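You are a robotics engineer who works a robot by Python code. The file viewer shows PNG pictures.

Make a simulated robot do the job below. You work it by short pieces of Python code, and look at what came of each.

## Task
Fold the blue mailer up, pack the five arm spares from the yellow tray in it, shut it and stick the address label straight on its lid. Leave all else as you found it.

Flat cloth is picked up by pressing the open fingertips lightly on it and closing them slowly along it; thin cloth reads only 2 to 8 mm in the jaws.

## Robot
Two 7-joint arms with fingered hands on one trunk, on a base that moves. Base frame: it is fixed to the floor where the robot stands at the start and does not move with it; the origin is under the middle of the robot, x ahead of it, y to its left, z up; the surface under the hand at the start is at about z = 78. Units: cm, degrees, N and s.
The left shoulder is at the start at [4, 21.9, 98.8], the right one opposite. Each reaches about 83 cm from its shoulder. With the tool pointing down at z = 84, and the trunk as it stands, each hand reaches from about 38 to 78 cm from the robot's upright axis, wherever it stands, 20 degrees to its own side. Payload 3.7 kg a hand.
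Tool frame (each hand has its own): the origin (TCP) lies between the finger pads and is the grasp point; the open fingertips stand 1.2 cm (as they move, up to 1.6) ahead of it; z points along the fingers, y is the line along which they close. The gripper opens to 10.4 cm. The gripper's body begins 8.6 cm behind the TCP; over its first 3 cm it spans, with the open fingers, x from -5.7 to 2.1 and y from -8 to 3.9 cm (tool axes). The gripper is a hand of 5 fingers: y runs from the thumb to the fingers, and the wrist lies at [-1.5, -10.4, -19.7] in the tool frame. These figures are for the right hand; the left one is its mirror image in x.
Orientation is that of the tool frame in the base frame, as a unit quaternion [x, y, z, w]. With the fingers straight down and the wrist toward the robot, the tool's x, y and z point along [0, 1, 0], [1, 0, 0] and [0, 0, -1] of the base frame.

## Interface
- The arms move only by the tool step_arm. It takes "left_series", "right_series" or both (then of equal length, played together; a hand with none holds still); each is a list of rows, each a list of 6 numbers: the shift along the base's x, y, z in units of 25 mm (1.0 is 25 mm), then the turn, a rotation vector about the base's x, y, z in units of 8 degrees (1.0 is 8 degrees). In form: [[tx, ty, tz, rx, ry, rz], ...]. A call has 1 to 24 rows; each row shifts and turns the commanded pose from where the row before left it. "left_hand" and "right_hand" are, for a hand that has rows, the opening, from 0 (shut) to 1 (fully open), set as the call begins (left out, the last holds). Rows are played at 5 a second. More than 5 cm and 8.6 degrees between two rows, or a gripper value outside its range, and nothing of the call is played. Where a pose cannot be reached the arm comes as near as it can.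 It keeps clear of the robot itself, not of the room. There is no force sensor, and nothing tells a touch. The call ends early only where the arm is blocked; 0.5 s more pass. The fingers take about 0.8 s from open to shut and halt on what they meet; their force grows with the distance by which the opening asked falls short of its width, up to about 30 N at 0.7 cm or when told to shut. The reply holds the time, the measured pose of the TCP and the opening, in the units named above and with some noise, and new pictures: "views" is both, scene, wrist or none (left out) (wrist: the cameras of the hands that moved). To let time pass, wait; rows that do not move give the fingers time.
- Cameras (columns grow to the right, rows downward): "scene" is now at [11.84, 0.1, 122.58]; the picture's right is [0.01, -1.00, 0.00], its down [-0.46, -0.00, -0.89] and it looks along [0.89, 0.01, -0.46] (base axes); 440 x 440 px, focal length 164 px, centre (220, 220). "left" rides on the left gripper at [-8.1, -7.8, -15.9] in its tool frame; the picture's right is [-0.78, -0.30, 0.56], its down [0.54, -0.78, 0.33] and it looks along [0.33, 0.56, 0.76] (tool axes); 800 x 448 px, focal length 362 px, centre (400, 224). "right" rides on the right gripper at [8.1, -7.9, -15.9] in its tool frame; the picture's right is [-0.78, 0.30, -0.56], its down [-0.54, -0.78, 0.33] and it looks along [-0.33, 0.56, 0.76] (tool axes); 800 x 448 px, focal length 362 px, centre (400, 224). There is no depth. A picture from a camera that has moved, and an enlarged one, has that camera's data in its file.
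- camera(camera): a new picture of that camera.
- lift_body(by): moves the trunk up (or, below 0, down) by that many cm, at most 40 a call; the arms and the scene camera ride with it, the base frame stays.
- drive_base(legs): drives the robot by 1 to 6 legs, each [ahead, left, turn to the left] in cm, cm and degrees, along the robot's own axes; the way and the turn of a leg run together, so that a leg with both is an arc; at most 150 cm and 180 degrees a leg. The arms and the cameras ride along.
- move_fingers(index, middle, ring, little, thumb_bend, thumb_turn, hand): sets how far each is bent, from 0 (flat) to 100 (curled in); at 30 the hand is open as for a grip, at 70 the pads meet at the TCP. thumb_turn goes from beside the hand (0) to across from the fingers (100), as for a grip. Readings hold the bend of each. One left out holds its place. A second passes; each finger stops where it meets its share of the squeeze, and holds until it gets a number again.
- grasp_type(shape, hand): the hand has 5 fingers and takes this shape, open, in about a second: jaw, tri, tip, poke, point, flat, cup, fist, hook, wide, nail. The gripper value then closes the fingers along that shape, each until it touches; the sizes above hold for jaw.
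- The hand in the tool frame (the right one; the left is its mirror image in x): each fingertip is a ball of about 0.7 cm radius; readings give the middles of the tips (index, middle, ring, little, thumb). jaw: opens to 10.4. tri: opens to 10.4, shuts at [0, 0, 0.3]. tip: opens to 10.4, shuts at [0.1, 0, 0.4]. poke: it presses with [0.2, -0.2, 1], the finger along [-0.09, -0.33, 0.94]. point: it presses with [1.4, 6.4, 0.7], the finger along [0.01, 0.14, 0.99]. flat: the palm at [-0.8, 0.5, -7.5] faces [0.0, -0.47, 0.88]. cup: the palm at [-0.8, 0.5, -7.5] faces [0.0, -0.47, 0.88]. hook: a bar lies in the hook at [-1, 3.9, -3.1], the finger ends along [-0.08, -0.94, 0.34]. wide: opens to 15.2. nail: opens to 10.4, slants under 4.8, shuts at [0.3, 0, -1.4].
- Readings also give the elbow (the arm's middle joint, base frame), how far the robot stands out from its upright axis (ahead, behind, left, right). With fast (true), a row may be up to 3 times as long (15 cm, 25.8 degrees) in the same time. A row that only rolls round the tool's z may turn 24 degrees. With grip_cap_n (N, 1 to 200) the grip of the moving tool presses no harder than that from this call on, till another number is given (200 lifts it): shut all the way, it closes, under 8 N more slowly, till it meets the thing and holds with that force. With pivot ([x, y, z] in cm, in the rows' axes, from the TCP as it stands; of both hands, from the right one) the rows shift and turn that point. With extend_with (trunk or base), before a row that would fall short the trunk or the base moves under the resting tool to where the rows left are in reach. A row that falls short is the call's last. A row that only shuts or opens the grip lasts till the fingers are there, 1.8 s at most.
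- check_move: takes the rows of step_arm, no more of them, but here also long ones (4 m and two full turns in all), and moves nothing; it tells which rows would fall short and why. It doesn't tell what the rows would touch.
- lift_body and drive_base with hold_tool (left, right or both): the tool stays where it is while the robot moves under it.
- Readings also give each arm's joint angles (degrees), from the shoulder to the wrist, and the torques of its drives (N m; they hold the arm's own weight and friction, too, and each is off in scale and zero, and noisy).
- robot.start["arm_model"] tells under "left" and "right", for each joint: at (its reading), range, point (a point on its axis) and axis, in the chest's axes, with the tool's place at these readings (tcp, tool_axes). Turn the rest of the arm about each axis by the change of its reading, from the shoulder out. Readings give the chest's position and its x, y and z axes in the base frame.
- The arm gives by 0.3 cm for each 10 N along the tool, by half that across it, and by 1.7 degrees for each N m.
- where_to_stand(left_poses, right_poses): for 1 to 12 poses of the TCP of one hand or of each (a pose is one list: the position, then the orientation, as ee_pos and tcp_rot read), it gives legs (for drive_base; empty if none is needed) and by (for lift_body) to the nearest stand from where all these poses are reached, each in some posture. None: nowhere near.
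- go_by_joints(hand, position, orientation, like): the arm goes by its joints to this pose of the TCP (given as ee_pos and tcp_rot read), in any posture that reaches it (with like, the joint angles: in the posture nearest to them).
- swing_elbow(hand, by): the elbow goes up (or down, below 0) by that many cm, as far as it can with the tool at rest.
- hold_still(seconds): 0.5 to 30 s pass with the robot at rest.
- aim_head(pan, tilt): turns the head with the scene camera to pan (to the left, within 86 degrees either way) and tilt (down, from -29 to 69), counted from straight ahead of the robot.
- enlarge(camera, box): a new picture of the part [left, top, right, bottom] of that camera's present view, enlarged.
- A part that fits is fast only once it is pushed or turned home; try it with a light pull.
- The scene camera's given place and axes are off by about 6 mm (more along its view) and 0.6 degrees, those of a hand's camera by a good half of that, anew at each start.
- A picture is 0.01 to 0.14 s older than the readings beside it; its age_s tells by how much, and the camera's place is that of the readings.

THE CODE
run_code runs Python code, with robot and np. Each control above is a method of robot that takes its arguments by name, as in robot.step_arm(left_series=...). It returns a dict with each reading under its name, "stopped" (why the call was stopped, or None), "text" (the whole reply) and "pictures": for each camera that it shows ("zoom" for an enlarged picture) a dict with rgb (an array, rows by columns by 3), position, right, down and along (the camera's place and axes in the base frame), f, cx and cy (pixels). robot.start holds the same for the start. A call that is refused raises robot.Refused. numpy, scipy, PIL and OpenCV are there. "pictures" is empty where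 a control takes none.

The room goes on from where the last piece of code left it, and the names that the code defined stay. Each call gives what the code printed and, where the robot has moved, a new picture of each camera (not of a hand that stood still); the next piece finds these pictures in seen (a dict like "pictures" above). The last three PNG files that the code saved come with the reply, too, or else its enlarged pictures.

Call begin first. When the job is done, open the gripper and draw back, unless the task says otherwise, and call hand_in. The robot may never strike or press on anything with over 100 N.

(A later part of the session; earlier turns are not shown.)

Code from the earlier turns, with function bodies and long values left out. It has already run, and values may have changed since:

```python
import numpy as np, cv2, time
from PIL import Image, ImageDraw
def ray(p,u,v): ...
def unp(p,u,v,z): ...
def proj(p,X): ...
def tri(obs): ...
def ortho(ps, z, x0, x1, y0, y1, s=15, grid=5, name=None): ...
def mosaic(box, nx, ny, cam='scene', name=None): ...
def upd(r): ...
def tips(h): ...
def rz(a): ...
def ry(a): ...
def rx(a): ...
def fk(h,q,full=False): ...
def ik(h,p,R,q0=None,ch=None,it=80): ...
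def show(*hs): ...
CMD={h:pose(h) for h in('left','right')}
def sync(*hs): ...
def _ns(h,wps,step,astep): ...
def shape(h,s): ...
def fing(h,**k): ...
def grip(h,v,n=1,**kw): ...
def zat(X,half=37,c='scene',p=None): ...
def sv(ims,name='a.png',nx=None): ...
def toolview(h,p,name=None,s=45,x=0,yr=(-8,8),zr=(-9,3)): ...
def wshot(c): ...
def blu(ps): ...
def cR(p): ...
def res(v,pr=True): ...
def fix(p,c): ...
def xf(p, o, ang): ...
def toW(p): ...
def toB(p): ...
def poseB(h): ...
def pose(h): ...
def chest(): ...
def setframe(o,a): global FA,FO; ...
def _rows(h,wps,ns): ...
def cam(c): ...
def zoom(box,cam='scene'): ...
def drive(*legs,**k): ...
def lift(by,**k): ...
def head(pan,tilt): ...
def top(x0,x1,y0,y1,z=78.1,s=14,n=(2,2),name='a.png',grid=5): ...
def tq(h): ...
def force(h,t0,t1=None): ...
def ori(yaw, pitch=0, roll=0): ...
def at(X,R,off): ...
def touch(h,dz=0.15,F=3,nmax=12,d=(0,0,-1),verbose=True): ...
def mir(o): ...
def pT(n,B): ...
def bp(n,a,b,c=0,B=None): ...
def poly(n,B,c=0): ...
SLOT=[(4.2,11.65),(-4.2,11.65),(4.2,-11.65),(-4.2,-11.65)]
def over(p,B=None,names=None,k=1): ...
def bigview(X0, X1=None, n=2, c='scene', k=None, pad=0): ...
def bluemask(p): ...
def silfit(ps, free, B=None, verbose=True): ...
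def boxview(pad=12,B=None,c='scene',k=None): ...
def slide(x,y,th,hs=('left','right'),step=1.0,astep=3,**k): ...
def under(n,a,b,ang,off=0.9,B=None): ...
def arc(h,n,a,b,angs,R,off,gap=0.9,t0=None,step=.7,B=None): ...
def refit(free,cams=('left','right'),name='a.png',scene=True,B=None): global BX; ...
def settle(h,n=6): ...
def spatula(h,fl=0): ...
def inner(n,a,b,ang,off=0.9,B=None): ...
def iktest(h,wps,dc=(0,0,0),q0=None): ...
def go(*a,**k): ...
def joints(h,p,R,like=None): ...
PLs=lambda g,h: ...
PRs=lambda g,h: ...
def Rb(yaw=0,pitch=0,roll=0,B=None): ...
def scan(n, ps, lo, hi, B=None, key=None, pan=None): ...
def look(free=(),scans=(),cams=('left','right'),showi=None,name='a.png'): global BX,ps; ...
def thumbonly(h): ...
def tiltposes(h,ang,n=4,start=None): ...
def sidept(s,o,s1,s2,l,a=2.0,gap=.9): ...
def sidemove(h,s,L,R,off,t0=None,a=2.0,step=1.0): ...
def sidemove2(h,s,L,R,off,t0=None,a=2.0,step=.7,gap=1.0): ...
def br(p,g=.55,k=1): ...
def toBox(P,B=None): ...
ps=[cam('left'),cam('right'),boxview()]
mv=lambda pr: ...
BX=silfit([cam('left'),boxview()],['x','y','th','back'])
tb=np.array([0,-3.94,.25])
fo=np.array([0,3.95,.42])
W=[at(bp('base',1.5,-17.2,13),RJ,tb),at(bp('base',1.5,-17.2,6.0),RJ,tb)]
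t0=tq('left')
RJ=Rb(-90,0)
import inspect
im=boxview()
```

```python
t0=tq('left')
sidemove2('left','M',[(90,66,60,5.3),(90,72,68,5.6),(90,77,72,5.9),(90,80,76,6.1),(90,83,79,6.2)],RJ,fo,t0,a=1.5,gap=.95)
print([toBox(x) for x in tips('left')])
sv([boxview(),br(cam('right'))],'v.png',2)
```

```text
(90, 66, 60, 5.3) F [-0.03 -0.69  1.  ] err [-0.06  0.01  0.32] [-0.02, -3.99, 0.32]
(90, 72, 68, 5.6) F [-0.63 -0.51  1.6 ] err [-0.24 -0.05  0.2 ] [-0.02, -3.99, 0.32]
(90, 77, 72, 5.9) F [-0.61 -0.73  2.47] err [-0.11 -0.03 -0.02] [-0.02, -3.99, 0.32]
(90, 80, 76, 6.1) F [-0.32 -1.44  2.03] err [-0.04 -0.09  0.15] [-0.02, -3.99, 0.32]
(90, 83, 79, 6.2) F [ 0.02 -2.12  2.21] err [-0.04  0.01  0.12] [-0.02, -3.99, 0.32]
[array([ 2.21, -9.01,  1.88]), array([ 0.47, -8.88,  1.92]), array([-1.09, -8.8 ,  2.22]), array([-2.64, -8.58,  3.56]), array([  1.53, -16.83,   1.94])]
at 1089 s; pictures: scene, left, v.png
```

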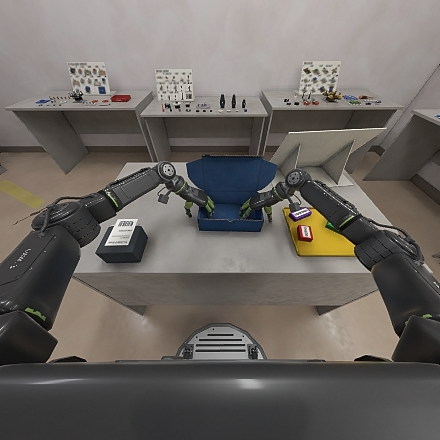

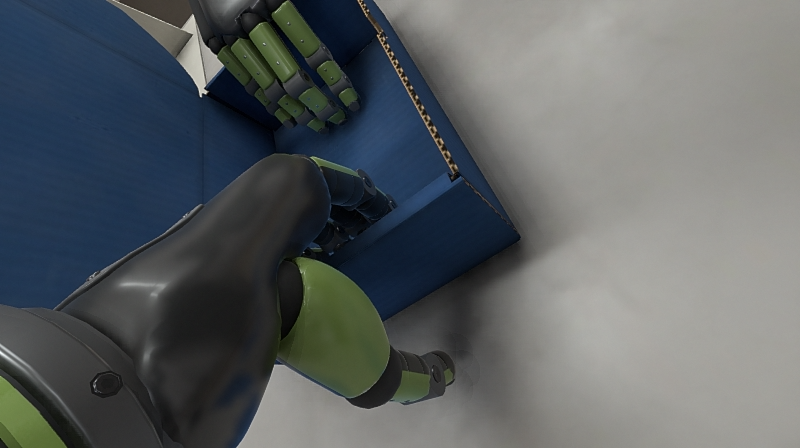

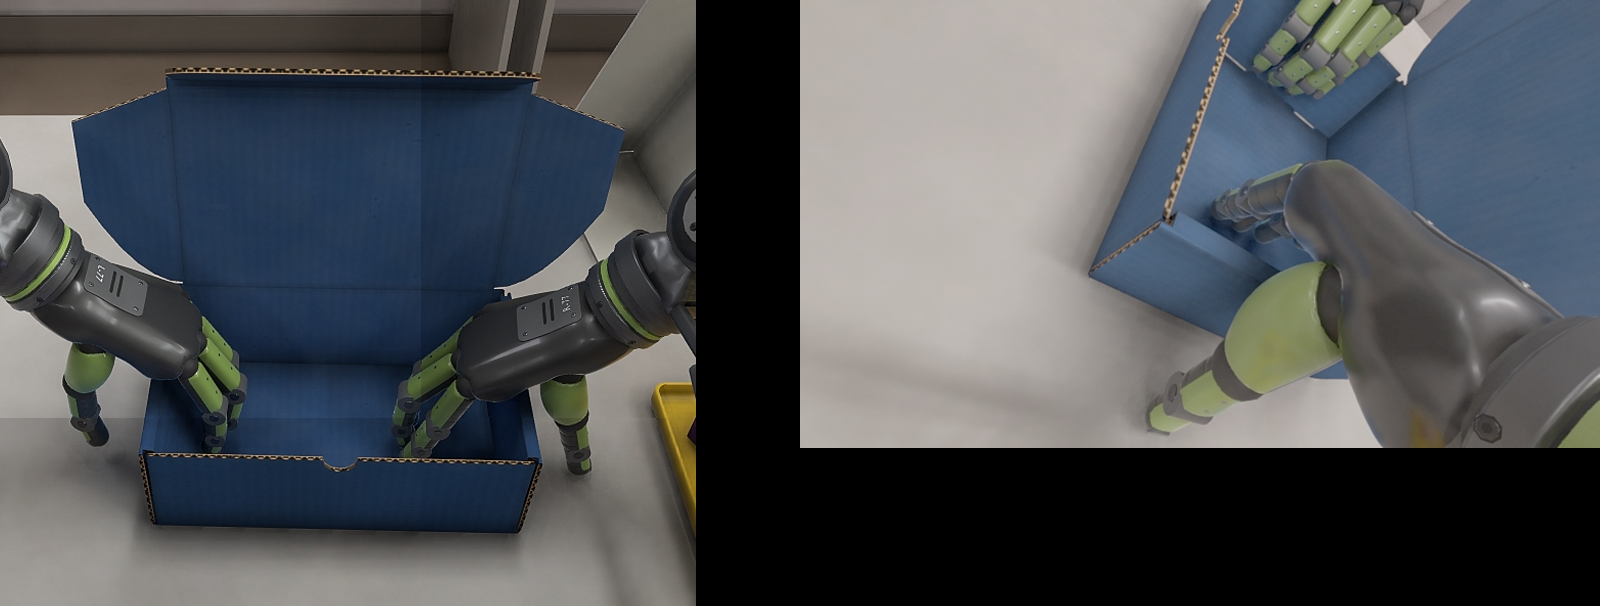

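```python
bdir=bp('base',0,1)-bp('base',0,0)   # toward +b (box centre from the left wall)
print(toBox(CMD['left'][0]))
for w in (5.4,4.4,3.4):
    go(L=(CMD['left'][0]+bdir*.5+[0,0,-.1],None),lh=w/10.4,quiet=True)
    grip('left',w/10.4,2)
    print(w,force('left',t0),[toBox(x).round(2) for x in tips('left')[[0,1,4]]])
sv([boxview(),br(cam('right'))],'v.png',2)
```

```text
[  1.5  -12.84   2.15]
left w 5.42 [49.0, 49.0, 49.0, 49.0, 49.0, 100.0] [[-0.61, 3.42, 0.41], [1.03, 3.47, 0.35], [2.74, 3.49, -0.01], [4.36, 3.77, -1.12], [0.05, -3.45, 0.31]]
5.4 [-0.15 -1.89  1.84] [array([ 2.26, -8.79,  1.82]), array([ 0.62, -8.73,  1.89]), array([  1.56, -15.65,   1.93])]
left w 4.42 [53.0, 53.0, 53.0, 53.0, 54.0, 100.0] [[-0.58, 2.87, 0.46], [1.18, 3.01, 0.35], [2.72, 3.03, 0.05], [4.28, 3.11, -1.14], [0.02, -3.09, 0.27]]
4.4 [-0.47 -2.85  0.11] [array([ 2.23, -9.1 ,  1.69]), array([ 0.47, -8.95,  1.81]), array([  1.6 , -15.06,   1.87])]
left w 2.83 [58.0, 58.0, 60.0, 62.0, 60.0, 100.0] [[-0.58, 2.13, 0.4], [1.03, 2.36, 0.41], [2.7, 2.08, 0.15], [4.27, 1.99, -1.26], [-0.05, -1.95, 0.3]]
3.4 [ 0.15 -1.87  2.1 ] [array([ 2.15, -9.22,  1.7 ]), array([ 0.54, -8.98,  1.7 ]), array([  1.59, -13.29,   1.79])]
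at 1096 s; pictures: scene, left, v.png
```

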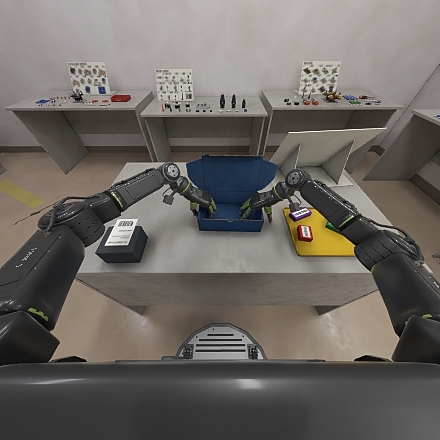

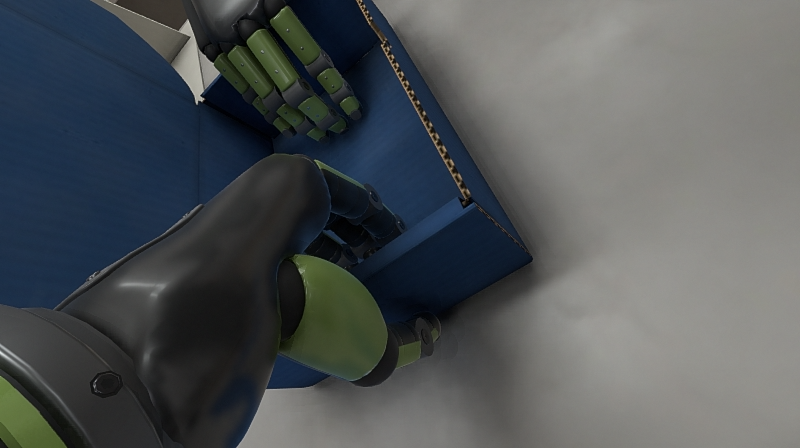

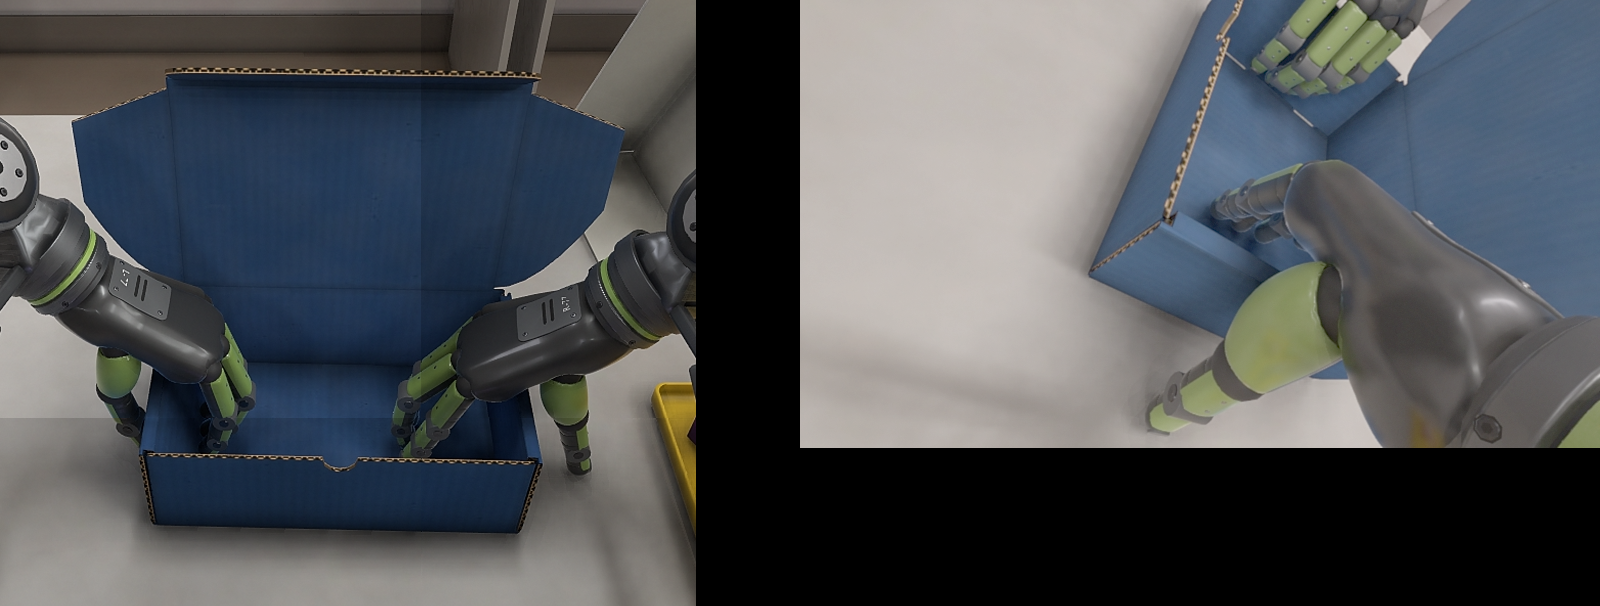

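```python
go(R=(np.array([*CMD['right'][0][:2],82.0]),None),quiet=True)
go(L=[(CMD['left'][0]-bdir*.2,None),(CMD['left'][0]-bdir*.4,None),(CMD['left'][0]-bdir*.55,None)],lh=0,grip_cap_n=200,quiet=True)
grip('left',0,3)
print(force('left',t0),[toBox(x).round(2) for x in tips('left')[[0,1,4]]])
pr=zat(bp('base',0,-11.4,1),half=90,c='right')
sv([boxview(),br(pr)],'v.png',2)
```

```text
left w 0.97 [68.0, 69.0, 68.0, 69.0, 66.0, 100.0] [[-1.34, 0.89, 0.31], [1.18, 1.08, 0.22], [2.69, 1.04, -0.17], [4.16, 1.06, -1.33], [-0.35, -0.81, 0.06]]
[ 0.18 -0.66  0.1 ] [array([  2.94, -11.02,   1.63]), array([  0.43, -10.82,   1.74]), array([  1.94, -12.72,   1.89])]
at 1100 s; pictures: scene, right, left, v.png
```

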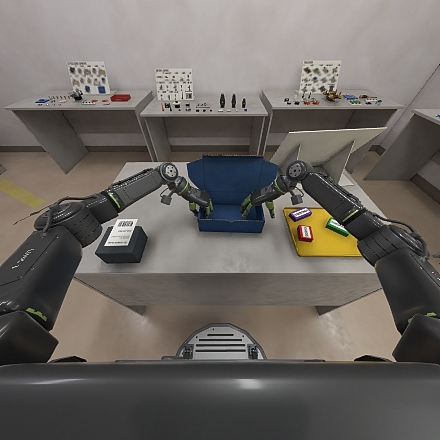

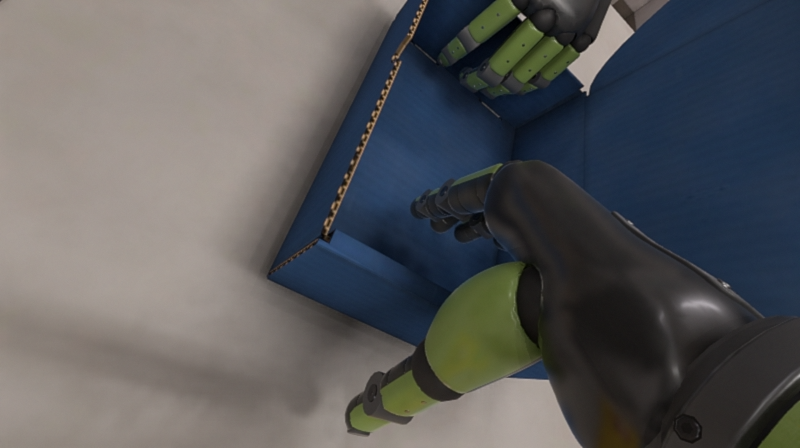

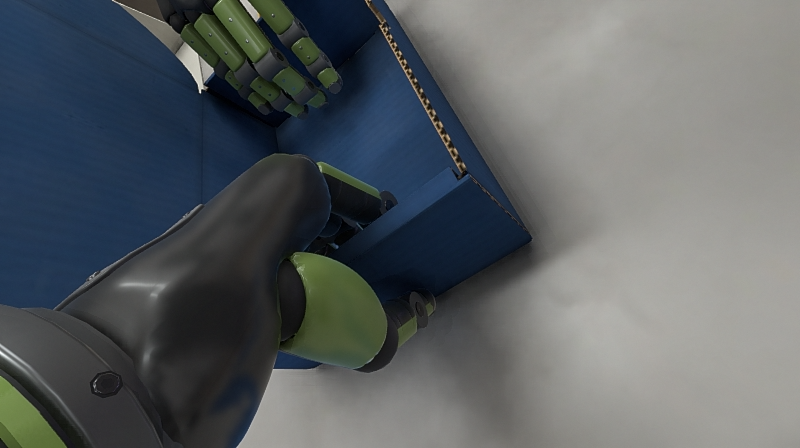

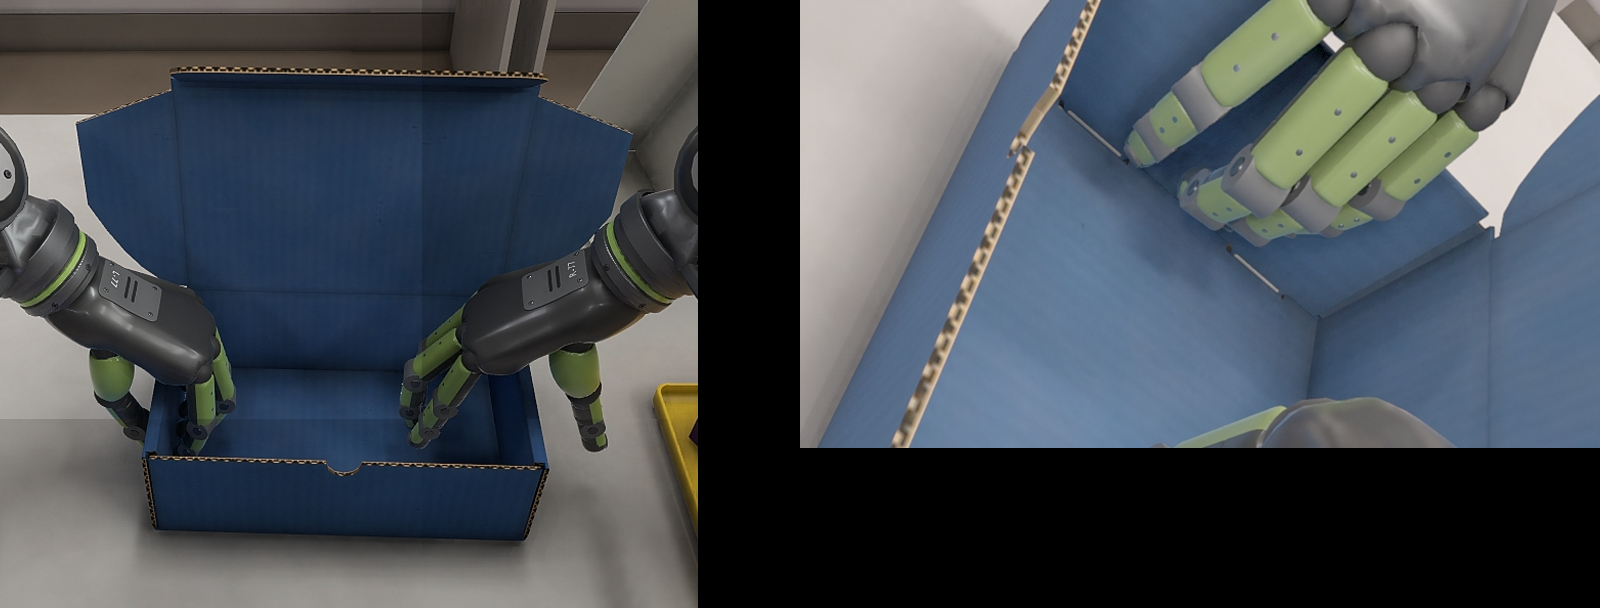

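```python
grip('left',.45,3)
go(L=(CMD['left'][0]+[0,0,9],None),R=(CMD['right'][0]+[0,0,7],None),step=1.5)
BX.update(outM=90,strM=90,innM=90,feM=90,beM=90)
pr=zat(bp('base',0,-11.4,2),half=80,c='right');pl=zat(bp('base',0,11.4,2),half=80,c='left')
sv([br(pl),br(pr)],'v.png',2)
look(free=('x','y','th','back','tuck'),name='a.png');print(BX)
```

```text
left w 4.67 [52.0, 52.0, 52.0, 52.0, 52.0, 100.0] [[-0.67, 2.95, 0.41], [1.13, 3.0, 0.41], [2.78, 3.04, 0.01], [4.15, 3.27, -1.15], [-0.04, -3.26, 0.27]]
left at [23.51  7.83 89.22] err [-0.27  0.11  0.22] aerr [-0.1 -0.2 -0.4] w 4.67
right at [ 22.33 -15.44  89.04] err [-0.09  0.04  0.04] aerr [0.  0.  0.3] w 10.31
{'x': 24.54, 'y': -4.36, 'th': -181.36, 'back': 84.86, 'tuck': 64.94}
{'x': 24.54, 'y': -4.36, 'th': -181.36, 'z': 78.15, 'tuck': 64.94, 'front': 91.5, 'back': 84.86, 'lid': 0, 'feP': 90, 'beP': 90, 'outP': 90, 'strP': 90, 'innP': 90, 'feM': 90, 'beM': 90, 'outM': 90, 'strM': 90, 'innM': 90}
at 1103 s; pictures: scene, right, left, v.png, a.png
```

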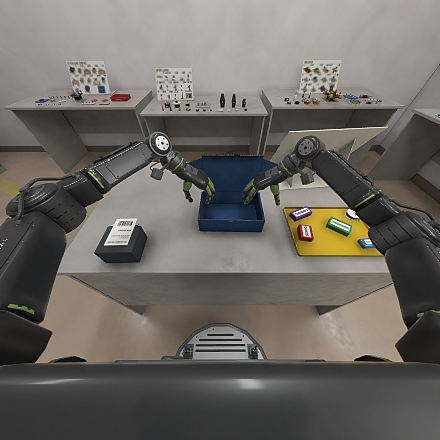

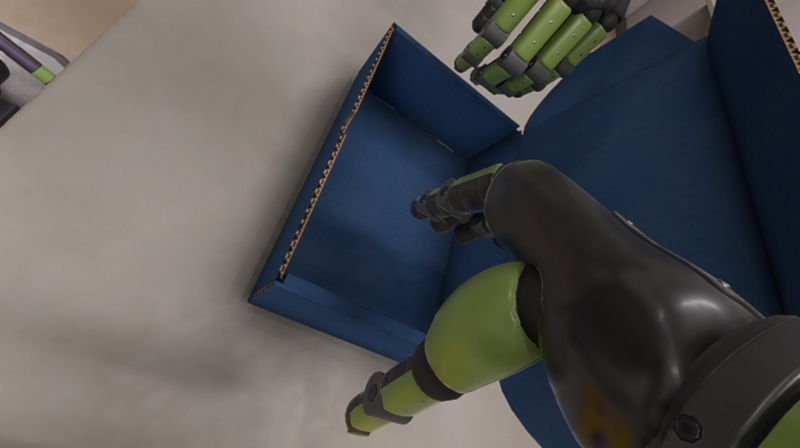

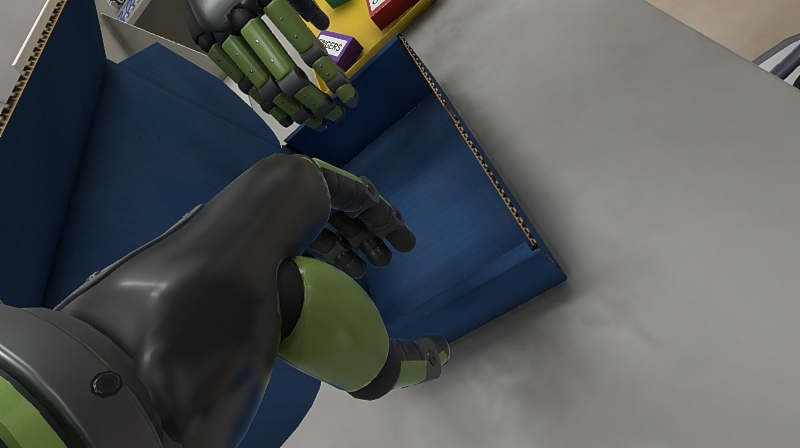

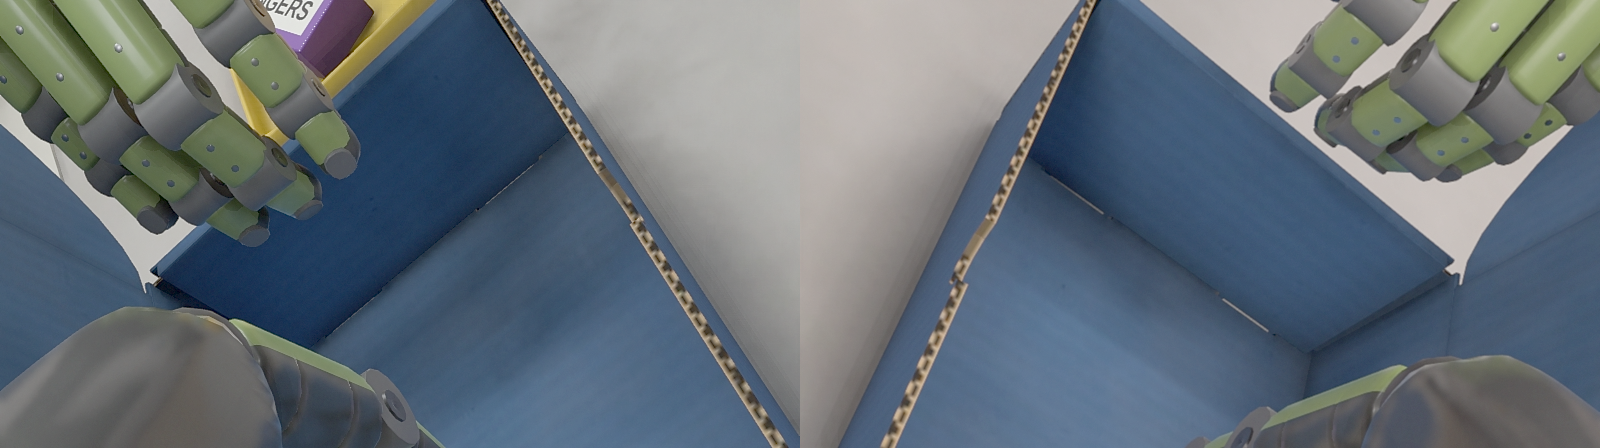

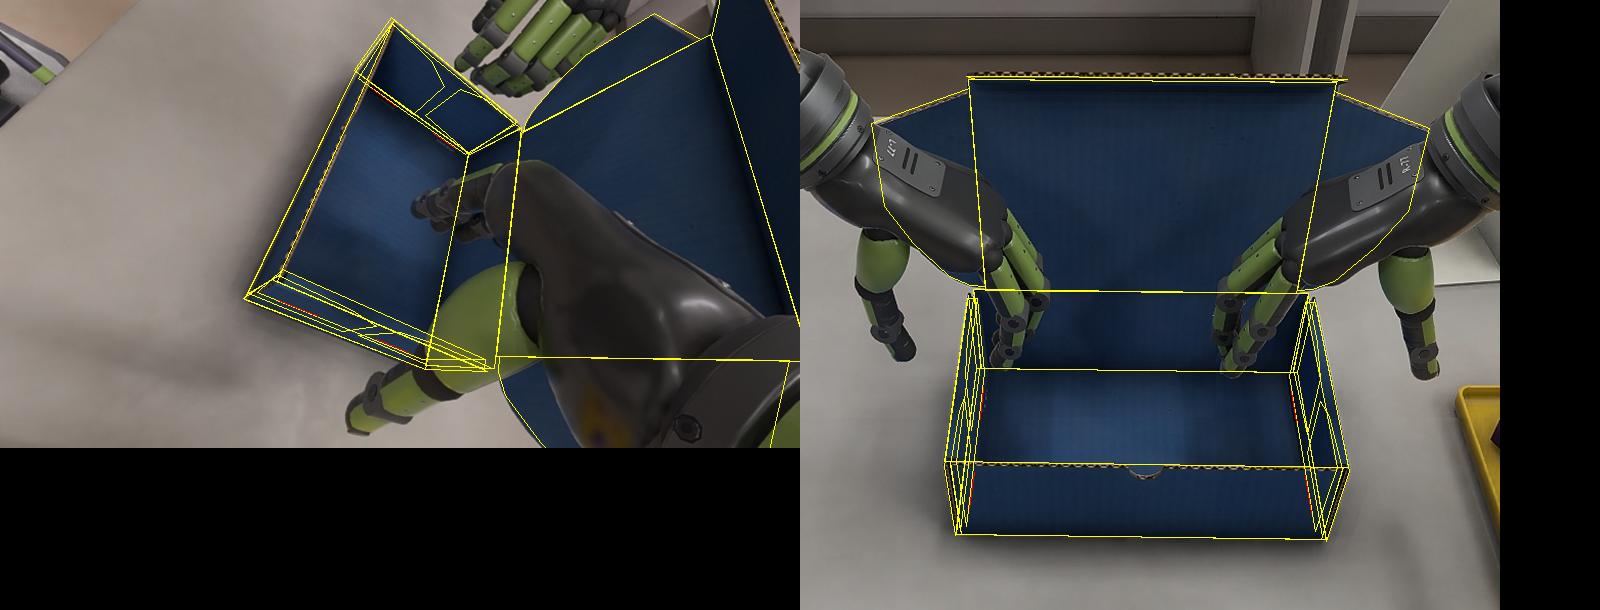

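```python
print(SLOT)
ims=[]
for c,sg in(('left',1),('right',-1)):
    p=cam(c)
    for a in(4,-4):
        ims.append(br(zat(bp('base',a,sg*11.4,0),half=20,c=c,p=p)))
sv(ims,'v.png',2)
```

```text
[(4.2, 11.65), (-4.2, 11.65), (4.2, -11.65), (-4.2, -11.65)]
at 1103 s; pictures: v.png
```

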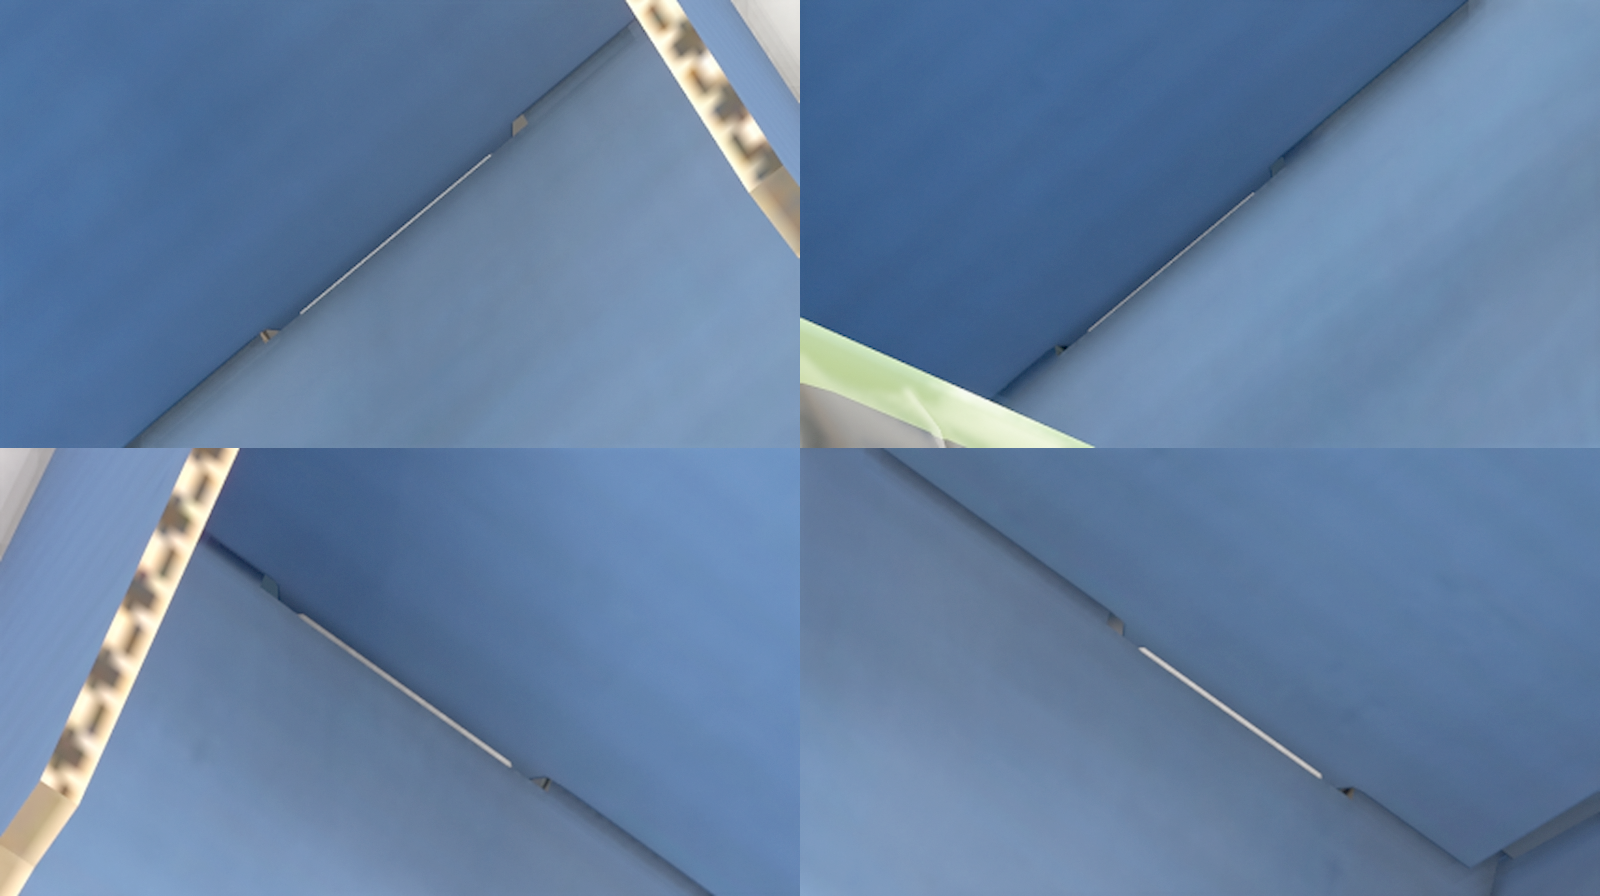

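```python
go(L=[((20,11,96),Rb(-80,0)),((12,16,100),ori(-60,0))],R=[((19,-18,96),Rb(80,0)),((8,-16,100),ori(50,0))],step=2.5,astep=6)
show()
head(-35,45)
pt=bigview([[4,-27,78],[32,-27,82],[32,-67,82],[4,-67,78]],pad=3)
sv([pt],'v.png',1)
```

```text
left at [ 11.64  16.25 100.24] err [-0.36  0.25  0.24] aerr [ 0.2 -0.3 -0.5] w 4.67
right at [  7.89 -15.98 100.05] err [-0.11  0.02  0.05] aerr [-0.1 -0.2  0. ] w 10.31
left p [ 11.64  16.25 100.24] z [ 0.01  0.   -1.  ] y [ 0.49 -0.87 -0.  ] w 4.67 q [ 92  59 -78 113 100 -65  -6] elb [32.63, 36.79, 113.76]
right p [  7.89 -15.98 100.05] z [ 0. -0. -1.] y [0.64 0.77 0.  ] w 10.31 q [ 68  58 -49 126  85 -79  13] elb [22.87, -58.86, 107.44]
at 1108 s; pictures: scene, right, left, v.png
```

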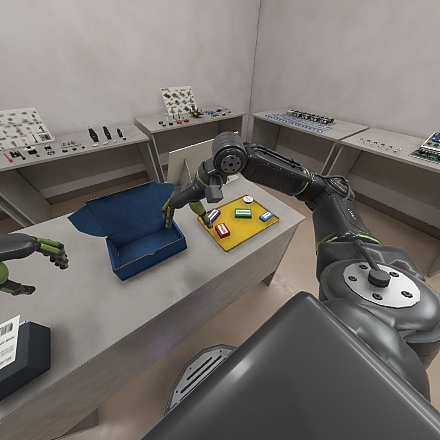

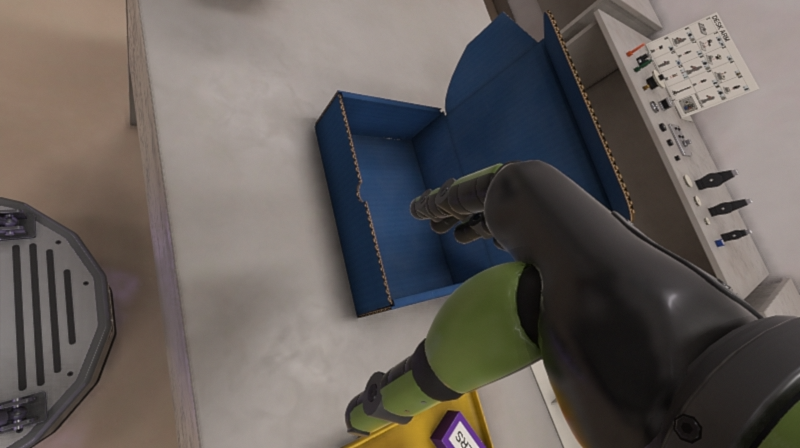

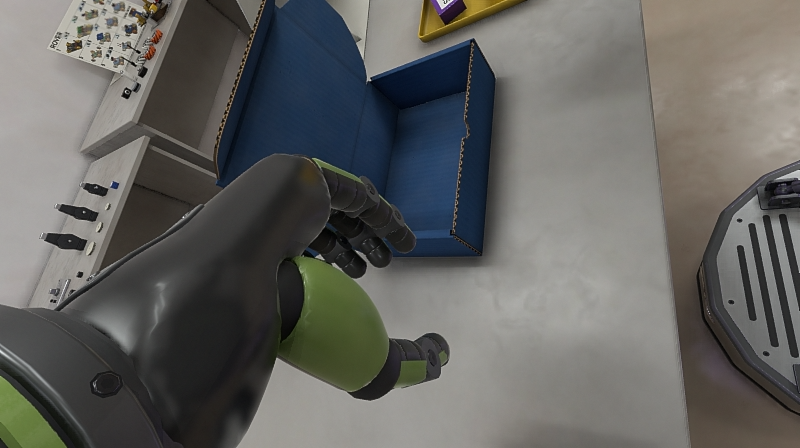

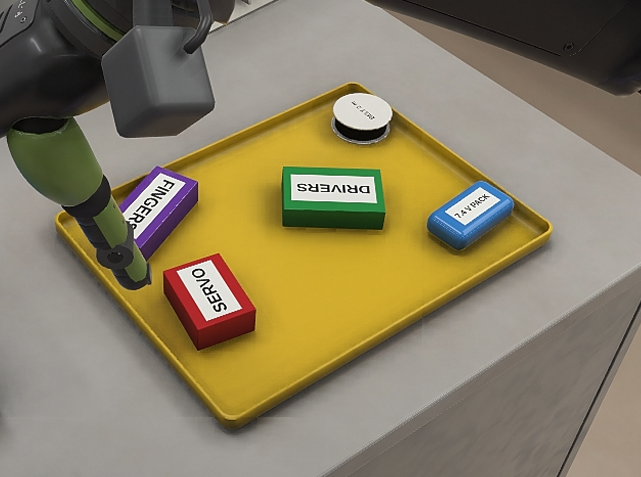

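```python
go(R=((8,-6,103),ori(50,0)),step=2.5)
ps1=bigview([[5,-27,78],[31,-27,82],[31,-66,82],[5,-66,78]],pad=2,k=6)
sv([ps1],'s.png',1)
go(R=[((8,-30,103),ori(30,0)),((14,-52,100),ori(20,0))],step=3,astep=6)
pr1=cam('right')
print(pr1['position'],ps1['position'])
```

```text
right at [  7.85  -6.   102.95] err [-0.15  0.   -0.05] aerr [-0.2  0.2  0.2] w 10.31
right at [ 14.03 -52.1   99.75] err [ 0.03 -0.1  -0.25] aerr [0.1 0.2 0. ] w 10.31
[  3.77 -46.82 115.51] [-23.39  -4.77 132.45]
at 1114 s; pictures: scene, right, s.png
```

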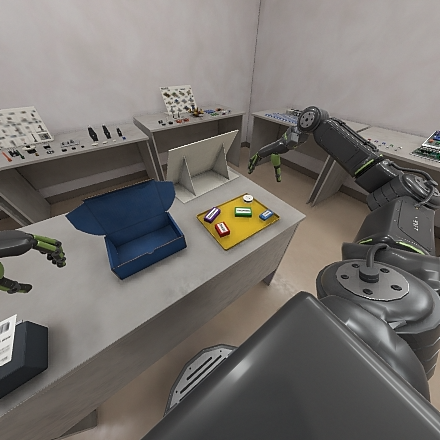

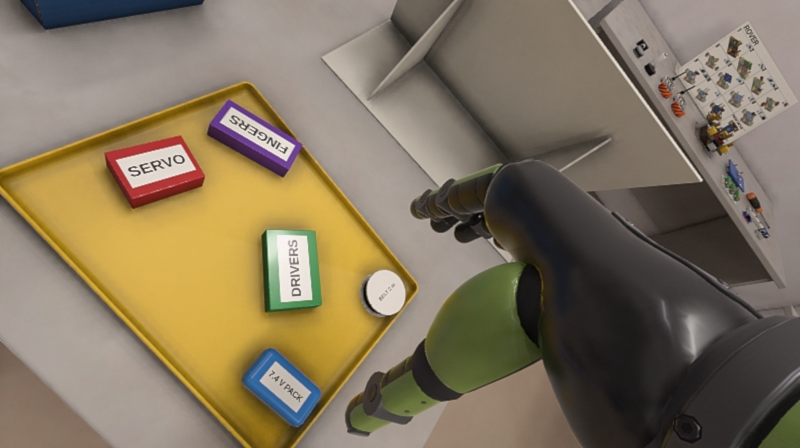

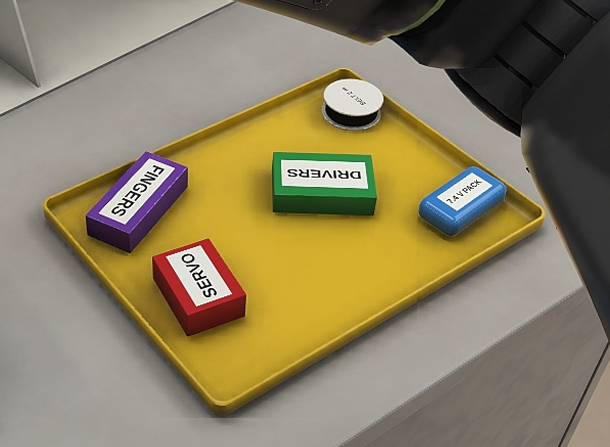

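```python
pr2=bigview([[5,-27,78],[31,-27,82],[31,-62,82],[8,-62,78]],pad=2,c='right',k=2.2)
sv([pr2],'r.png',1)
Image.fromarray(ps1['rgb']).resize((ps1['rgb'].shape[1]*2,ps1['rgb'].shape[0]*2),Image.BICUBIC).save('s2.png')
print(pr2['rgb'].shape)
```

```text
(875, 994, 3)
at 1114 s; pictures: r.png, s2.png
```

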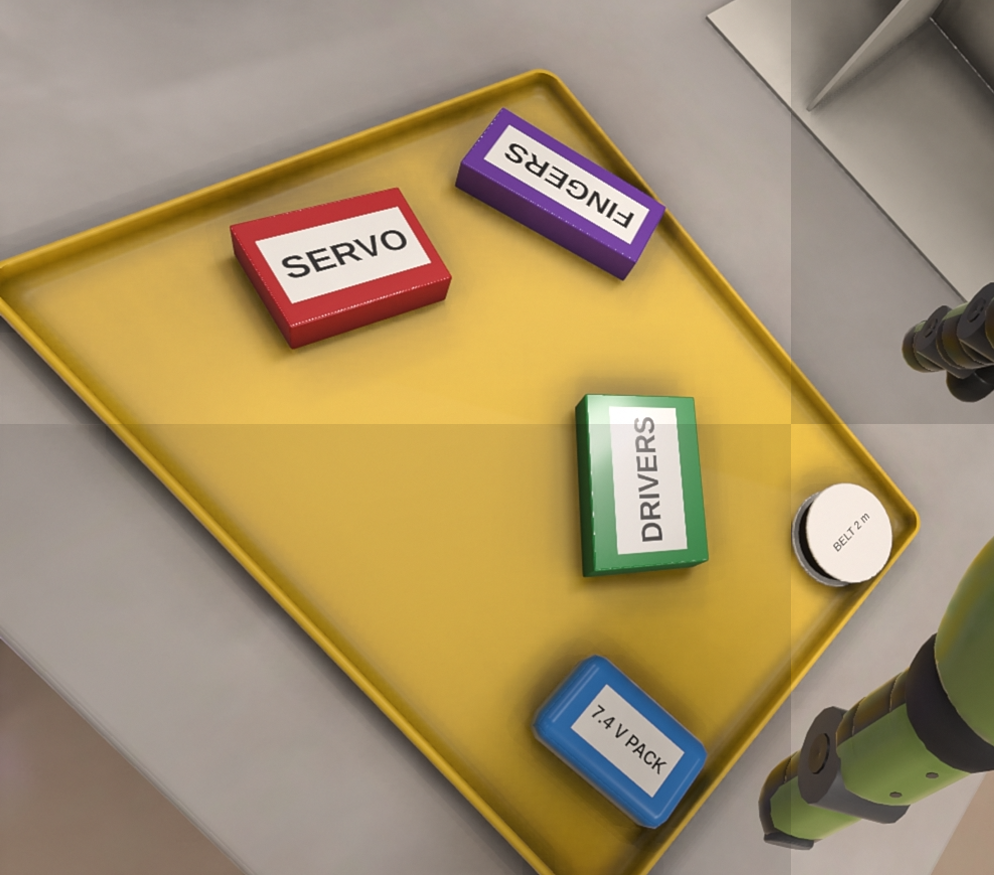

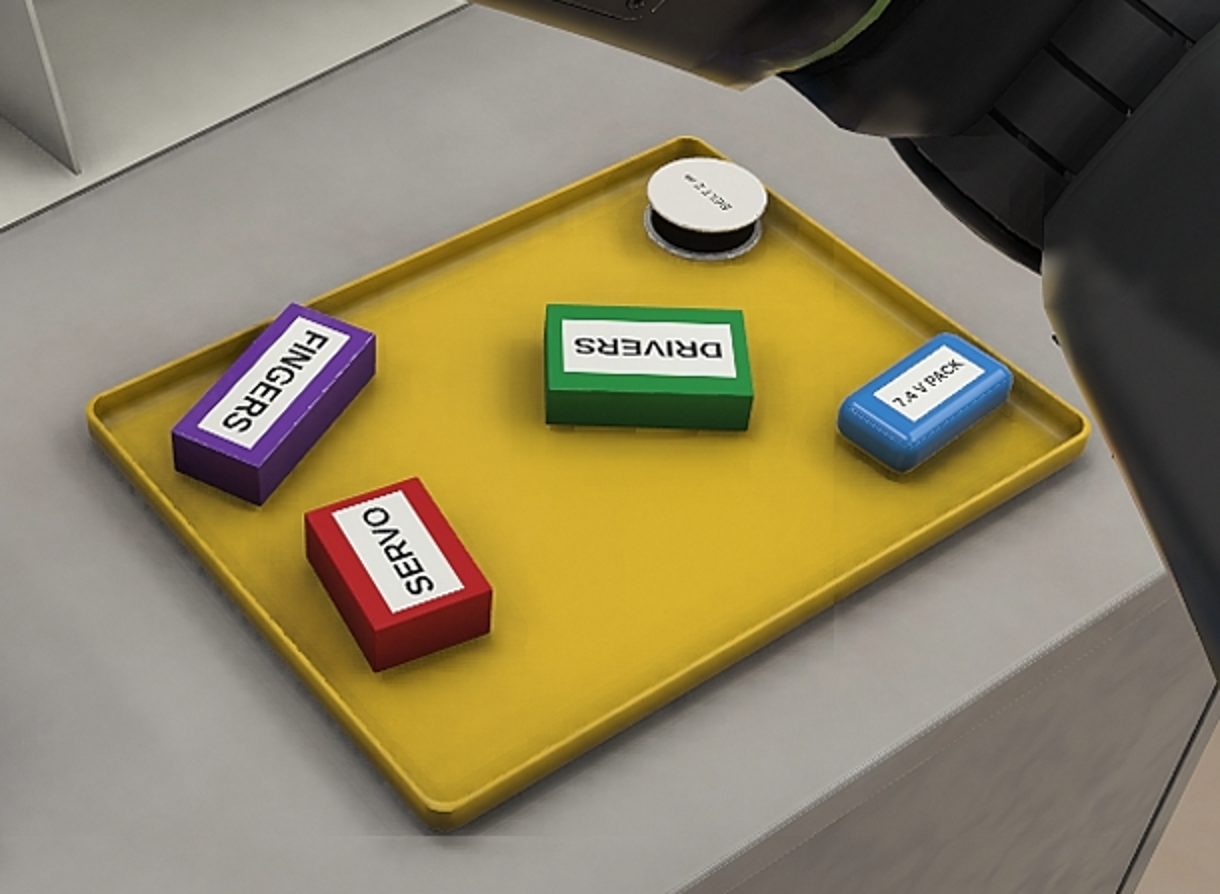

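```python
C={'servo':[((231,227),(376,629)),((398,188),(304,514)),((452,279),(416,477)),((291,327),(492,591))],
'fingers':[((503,108),(294,303)),((665,208),(376,335)),((635,262),(261,469)),((462,161),(172,433))],
'drivers':[((586,394),(546,304)),((694,397),(744,309)),((708,561),(753,396)),((594,570),(545,392))],
'pack':[((607,683),(870,393)),((686,752),(945,345)),((653,797),(982,370)),((571,727),(908,425))],
'belt':[((849,533),(707,194))]}
# orders: find the best cyclic match
import itertools
IT={}
for n,L in C.items():
    A=[x[0] for x in L];Bq=[x[1] for x in L];best=None
    for perm in itertools.permutations(range(len(L))):
        r=[tri([(pr2,*A[i]),(ps1,Bq[j][0]/2,Bq[j][1]/2)]) for i,j in enumerate(perm)]
        e=sum(x[1][0] for x in r)+np.std([x[0][2] for x in r])*4
        if best is None or e<best[0]:best=(e,r)
    P=np.array([x[0] for x in best[1]]);print(n,P.round(2).tolist(),[x[1][0] for x in best[1]])
    z=P[:,2].mean();P=np.array([unp(pr2,*a,z) for a in A])
    if len(P)==4:
        e1=(P[1]-P[0]+P[2]-P[3])/2;e2=(P[2]-P[1]+P[3]-P[0])/2
        if np.linalg.norm(e2)>np.linalg.norm(e1):e1,e2=e2,e1
        print('   c',P.mean(0).round(2),'L',np.linalg.norm(e1).round(2),'W',np.linalg.norm(e2).round(2),'ang',np.degrees(np.arctan2(e1[1],e1[0])).round(1),np.degrees(np.arctan2(e2[1],e2[0])).round(1))
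        IT[n]=dict(c=P.mean(0),L=np.linalg.norm(e1),W=np.linalg.norm(e2),ang=np.degrees(np.arctan2(e1[1],e1[0])))
    else: IT[n]=dict(c=P[0])
print('bottoms',tri([(pr2,295,348),(ps1,490/2,632/2)]),tri([(pr2,623,280),(ps1,375/2,373/2)]),tri([(pr2,584,577),(ps1,748/2,430/2)]))
z=IT['belt']['c'][2];print('belt dia',np.linalg.norm(unp(pr2,806,535,z)-unp(pr2,892,535,z)),np.linalg.norm(unp(pr2,846,483,z)-unp(pr2,851,584,z)))
print('pack outline',[unp(pr2,*a,79.6).round(2) for a in[(596,652),(710,751),(652,832),(530,728)]])
print('tray rim',[tri([(pr2,*a),(ps1,b[0]/2,b[1]/2)]) for a,b in [((542,72),(90,408)),((917,522),(686,138))]])
```

```text
servo [[12.46, -30.42, 80.6], [18.49, -31.51, 80.51], [17.63, -35.97, 80.5], [11.6, -34.77, 80.54]] [0.06, 0.05, 0.02, 0.09]
   c [ 15.1  -33.13  80.54] L 6.09 W 4.5 ang -11.3 -101.2
fingers [[25.16, -29.91, 80.3], [28.64, -37.87, 80.43], [25.1, -39.43, 80.46], [21.54, -31.55, 80.42]] [0.09, 0.05, 0.07, 0.16]
   c [ 25.21 -34.65  80.4 ] L 8.67 W 3.82 ang -66.1 -156.1
drivers [[18.93, -43.19, 79.95], [22.86, -46.39, 80.19], [17.79, -52.58, 80.38], [13.86, -49.4, 80.25]] [0.03, 0.05, 0.05, 0.06]
   c [ 18.41 -47.88  80.19] L 7.93 W 5.13 ang -128.6 -38.5
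pack [[11.26, -53.15, 80.34], [11.62, -57.65, 80.28], [9.66, -57.74, 80.31], [9.34, -53.39, 79.98]] [0.03, 0.09, 0.0, 0.01]
   c [ 10.5  -55.47  80.23] L 4.46 W 2.04 ang -84.9 -175.3
belt [[24.62, -56.88, 80.06]] [0.0]
bottoms (array([ 11.66, -34.81,  78.26]), [0.13, 0.13]) (array([ 25.15, -39.43,  78.35]), [0.06, 0.06]) (array([ 13.88, -49.47,  78.38]), [0.08, 0.08])
belt dia 5.264222463426155 5.265963530829718
pack outline [array([ 11.95, -52.02,  79.6 ]), array([ 12.58, -58.62,  79.6 ]), array([  8.89, -58.87,  79.6 ]), array([  8.34, -52.31,  79.6 ])]
tray rim [(array([ 28.98, -28.46,  79.39]), [0.02, 0.02]), (array([ 28.94, -59.7 ,  79.3 ]), [0.05, 0.05])]
at 1114 s; pictures: none, as the robot has not moved
```

```python
ortho([pr2],79.35,3,33,-63,-25,s=28,grid=2,name='a.png')
```

```text
at 1114 s; pictures: a.png
```

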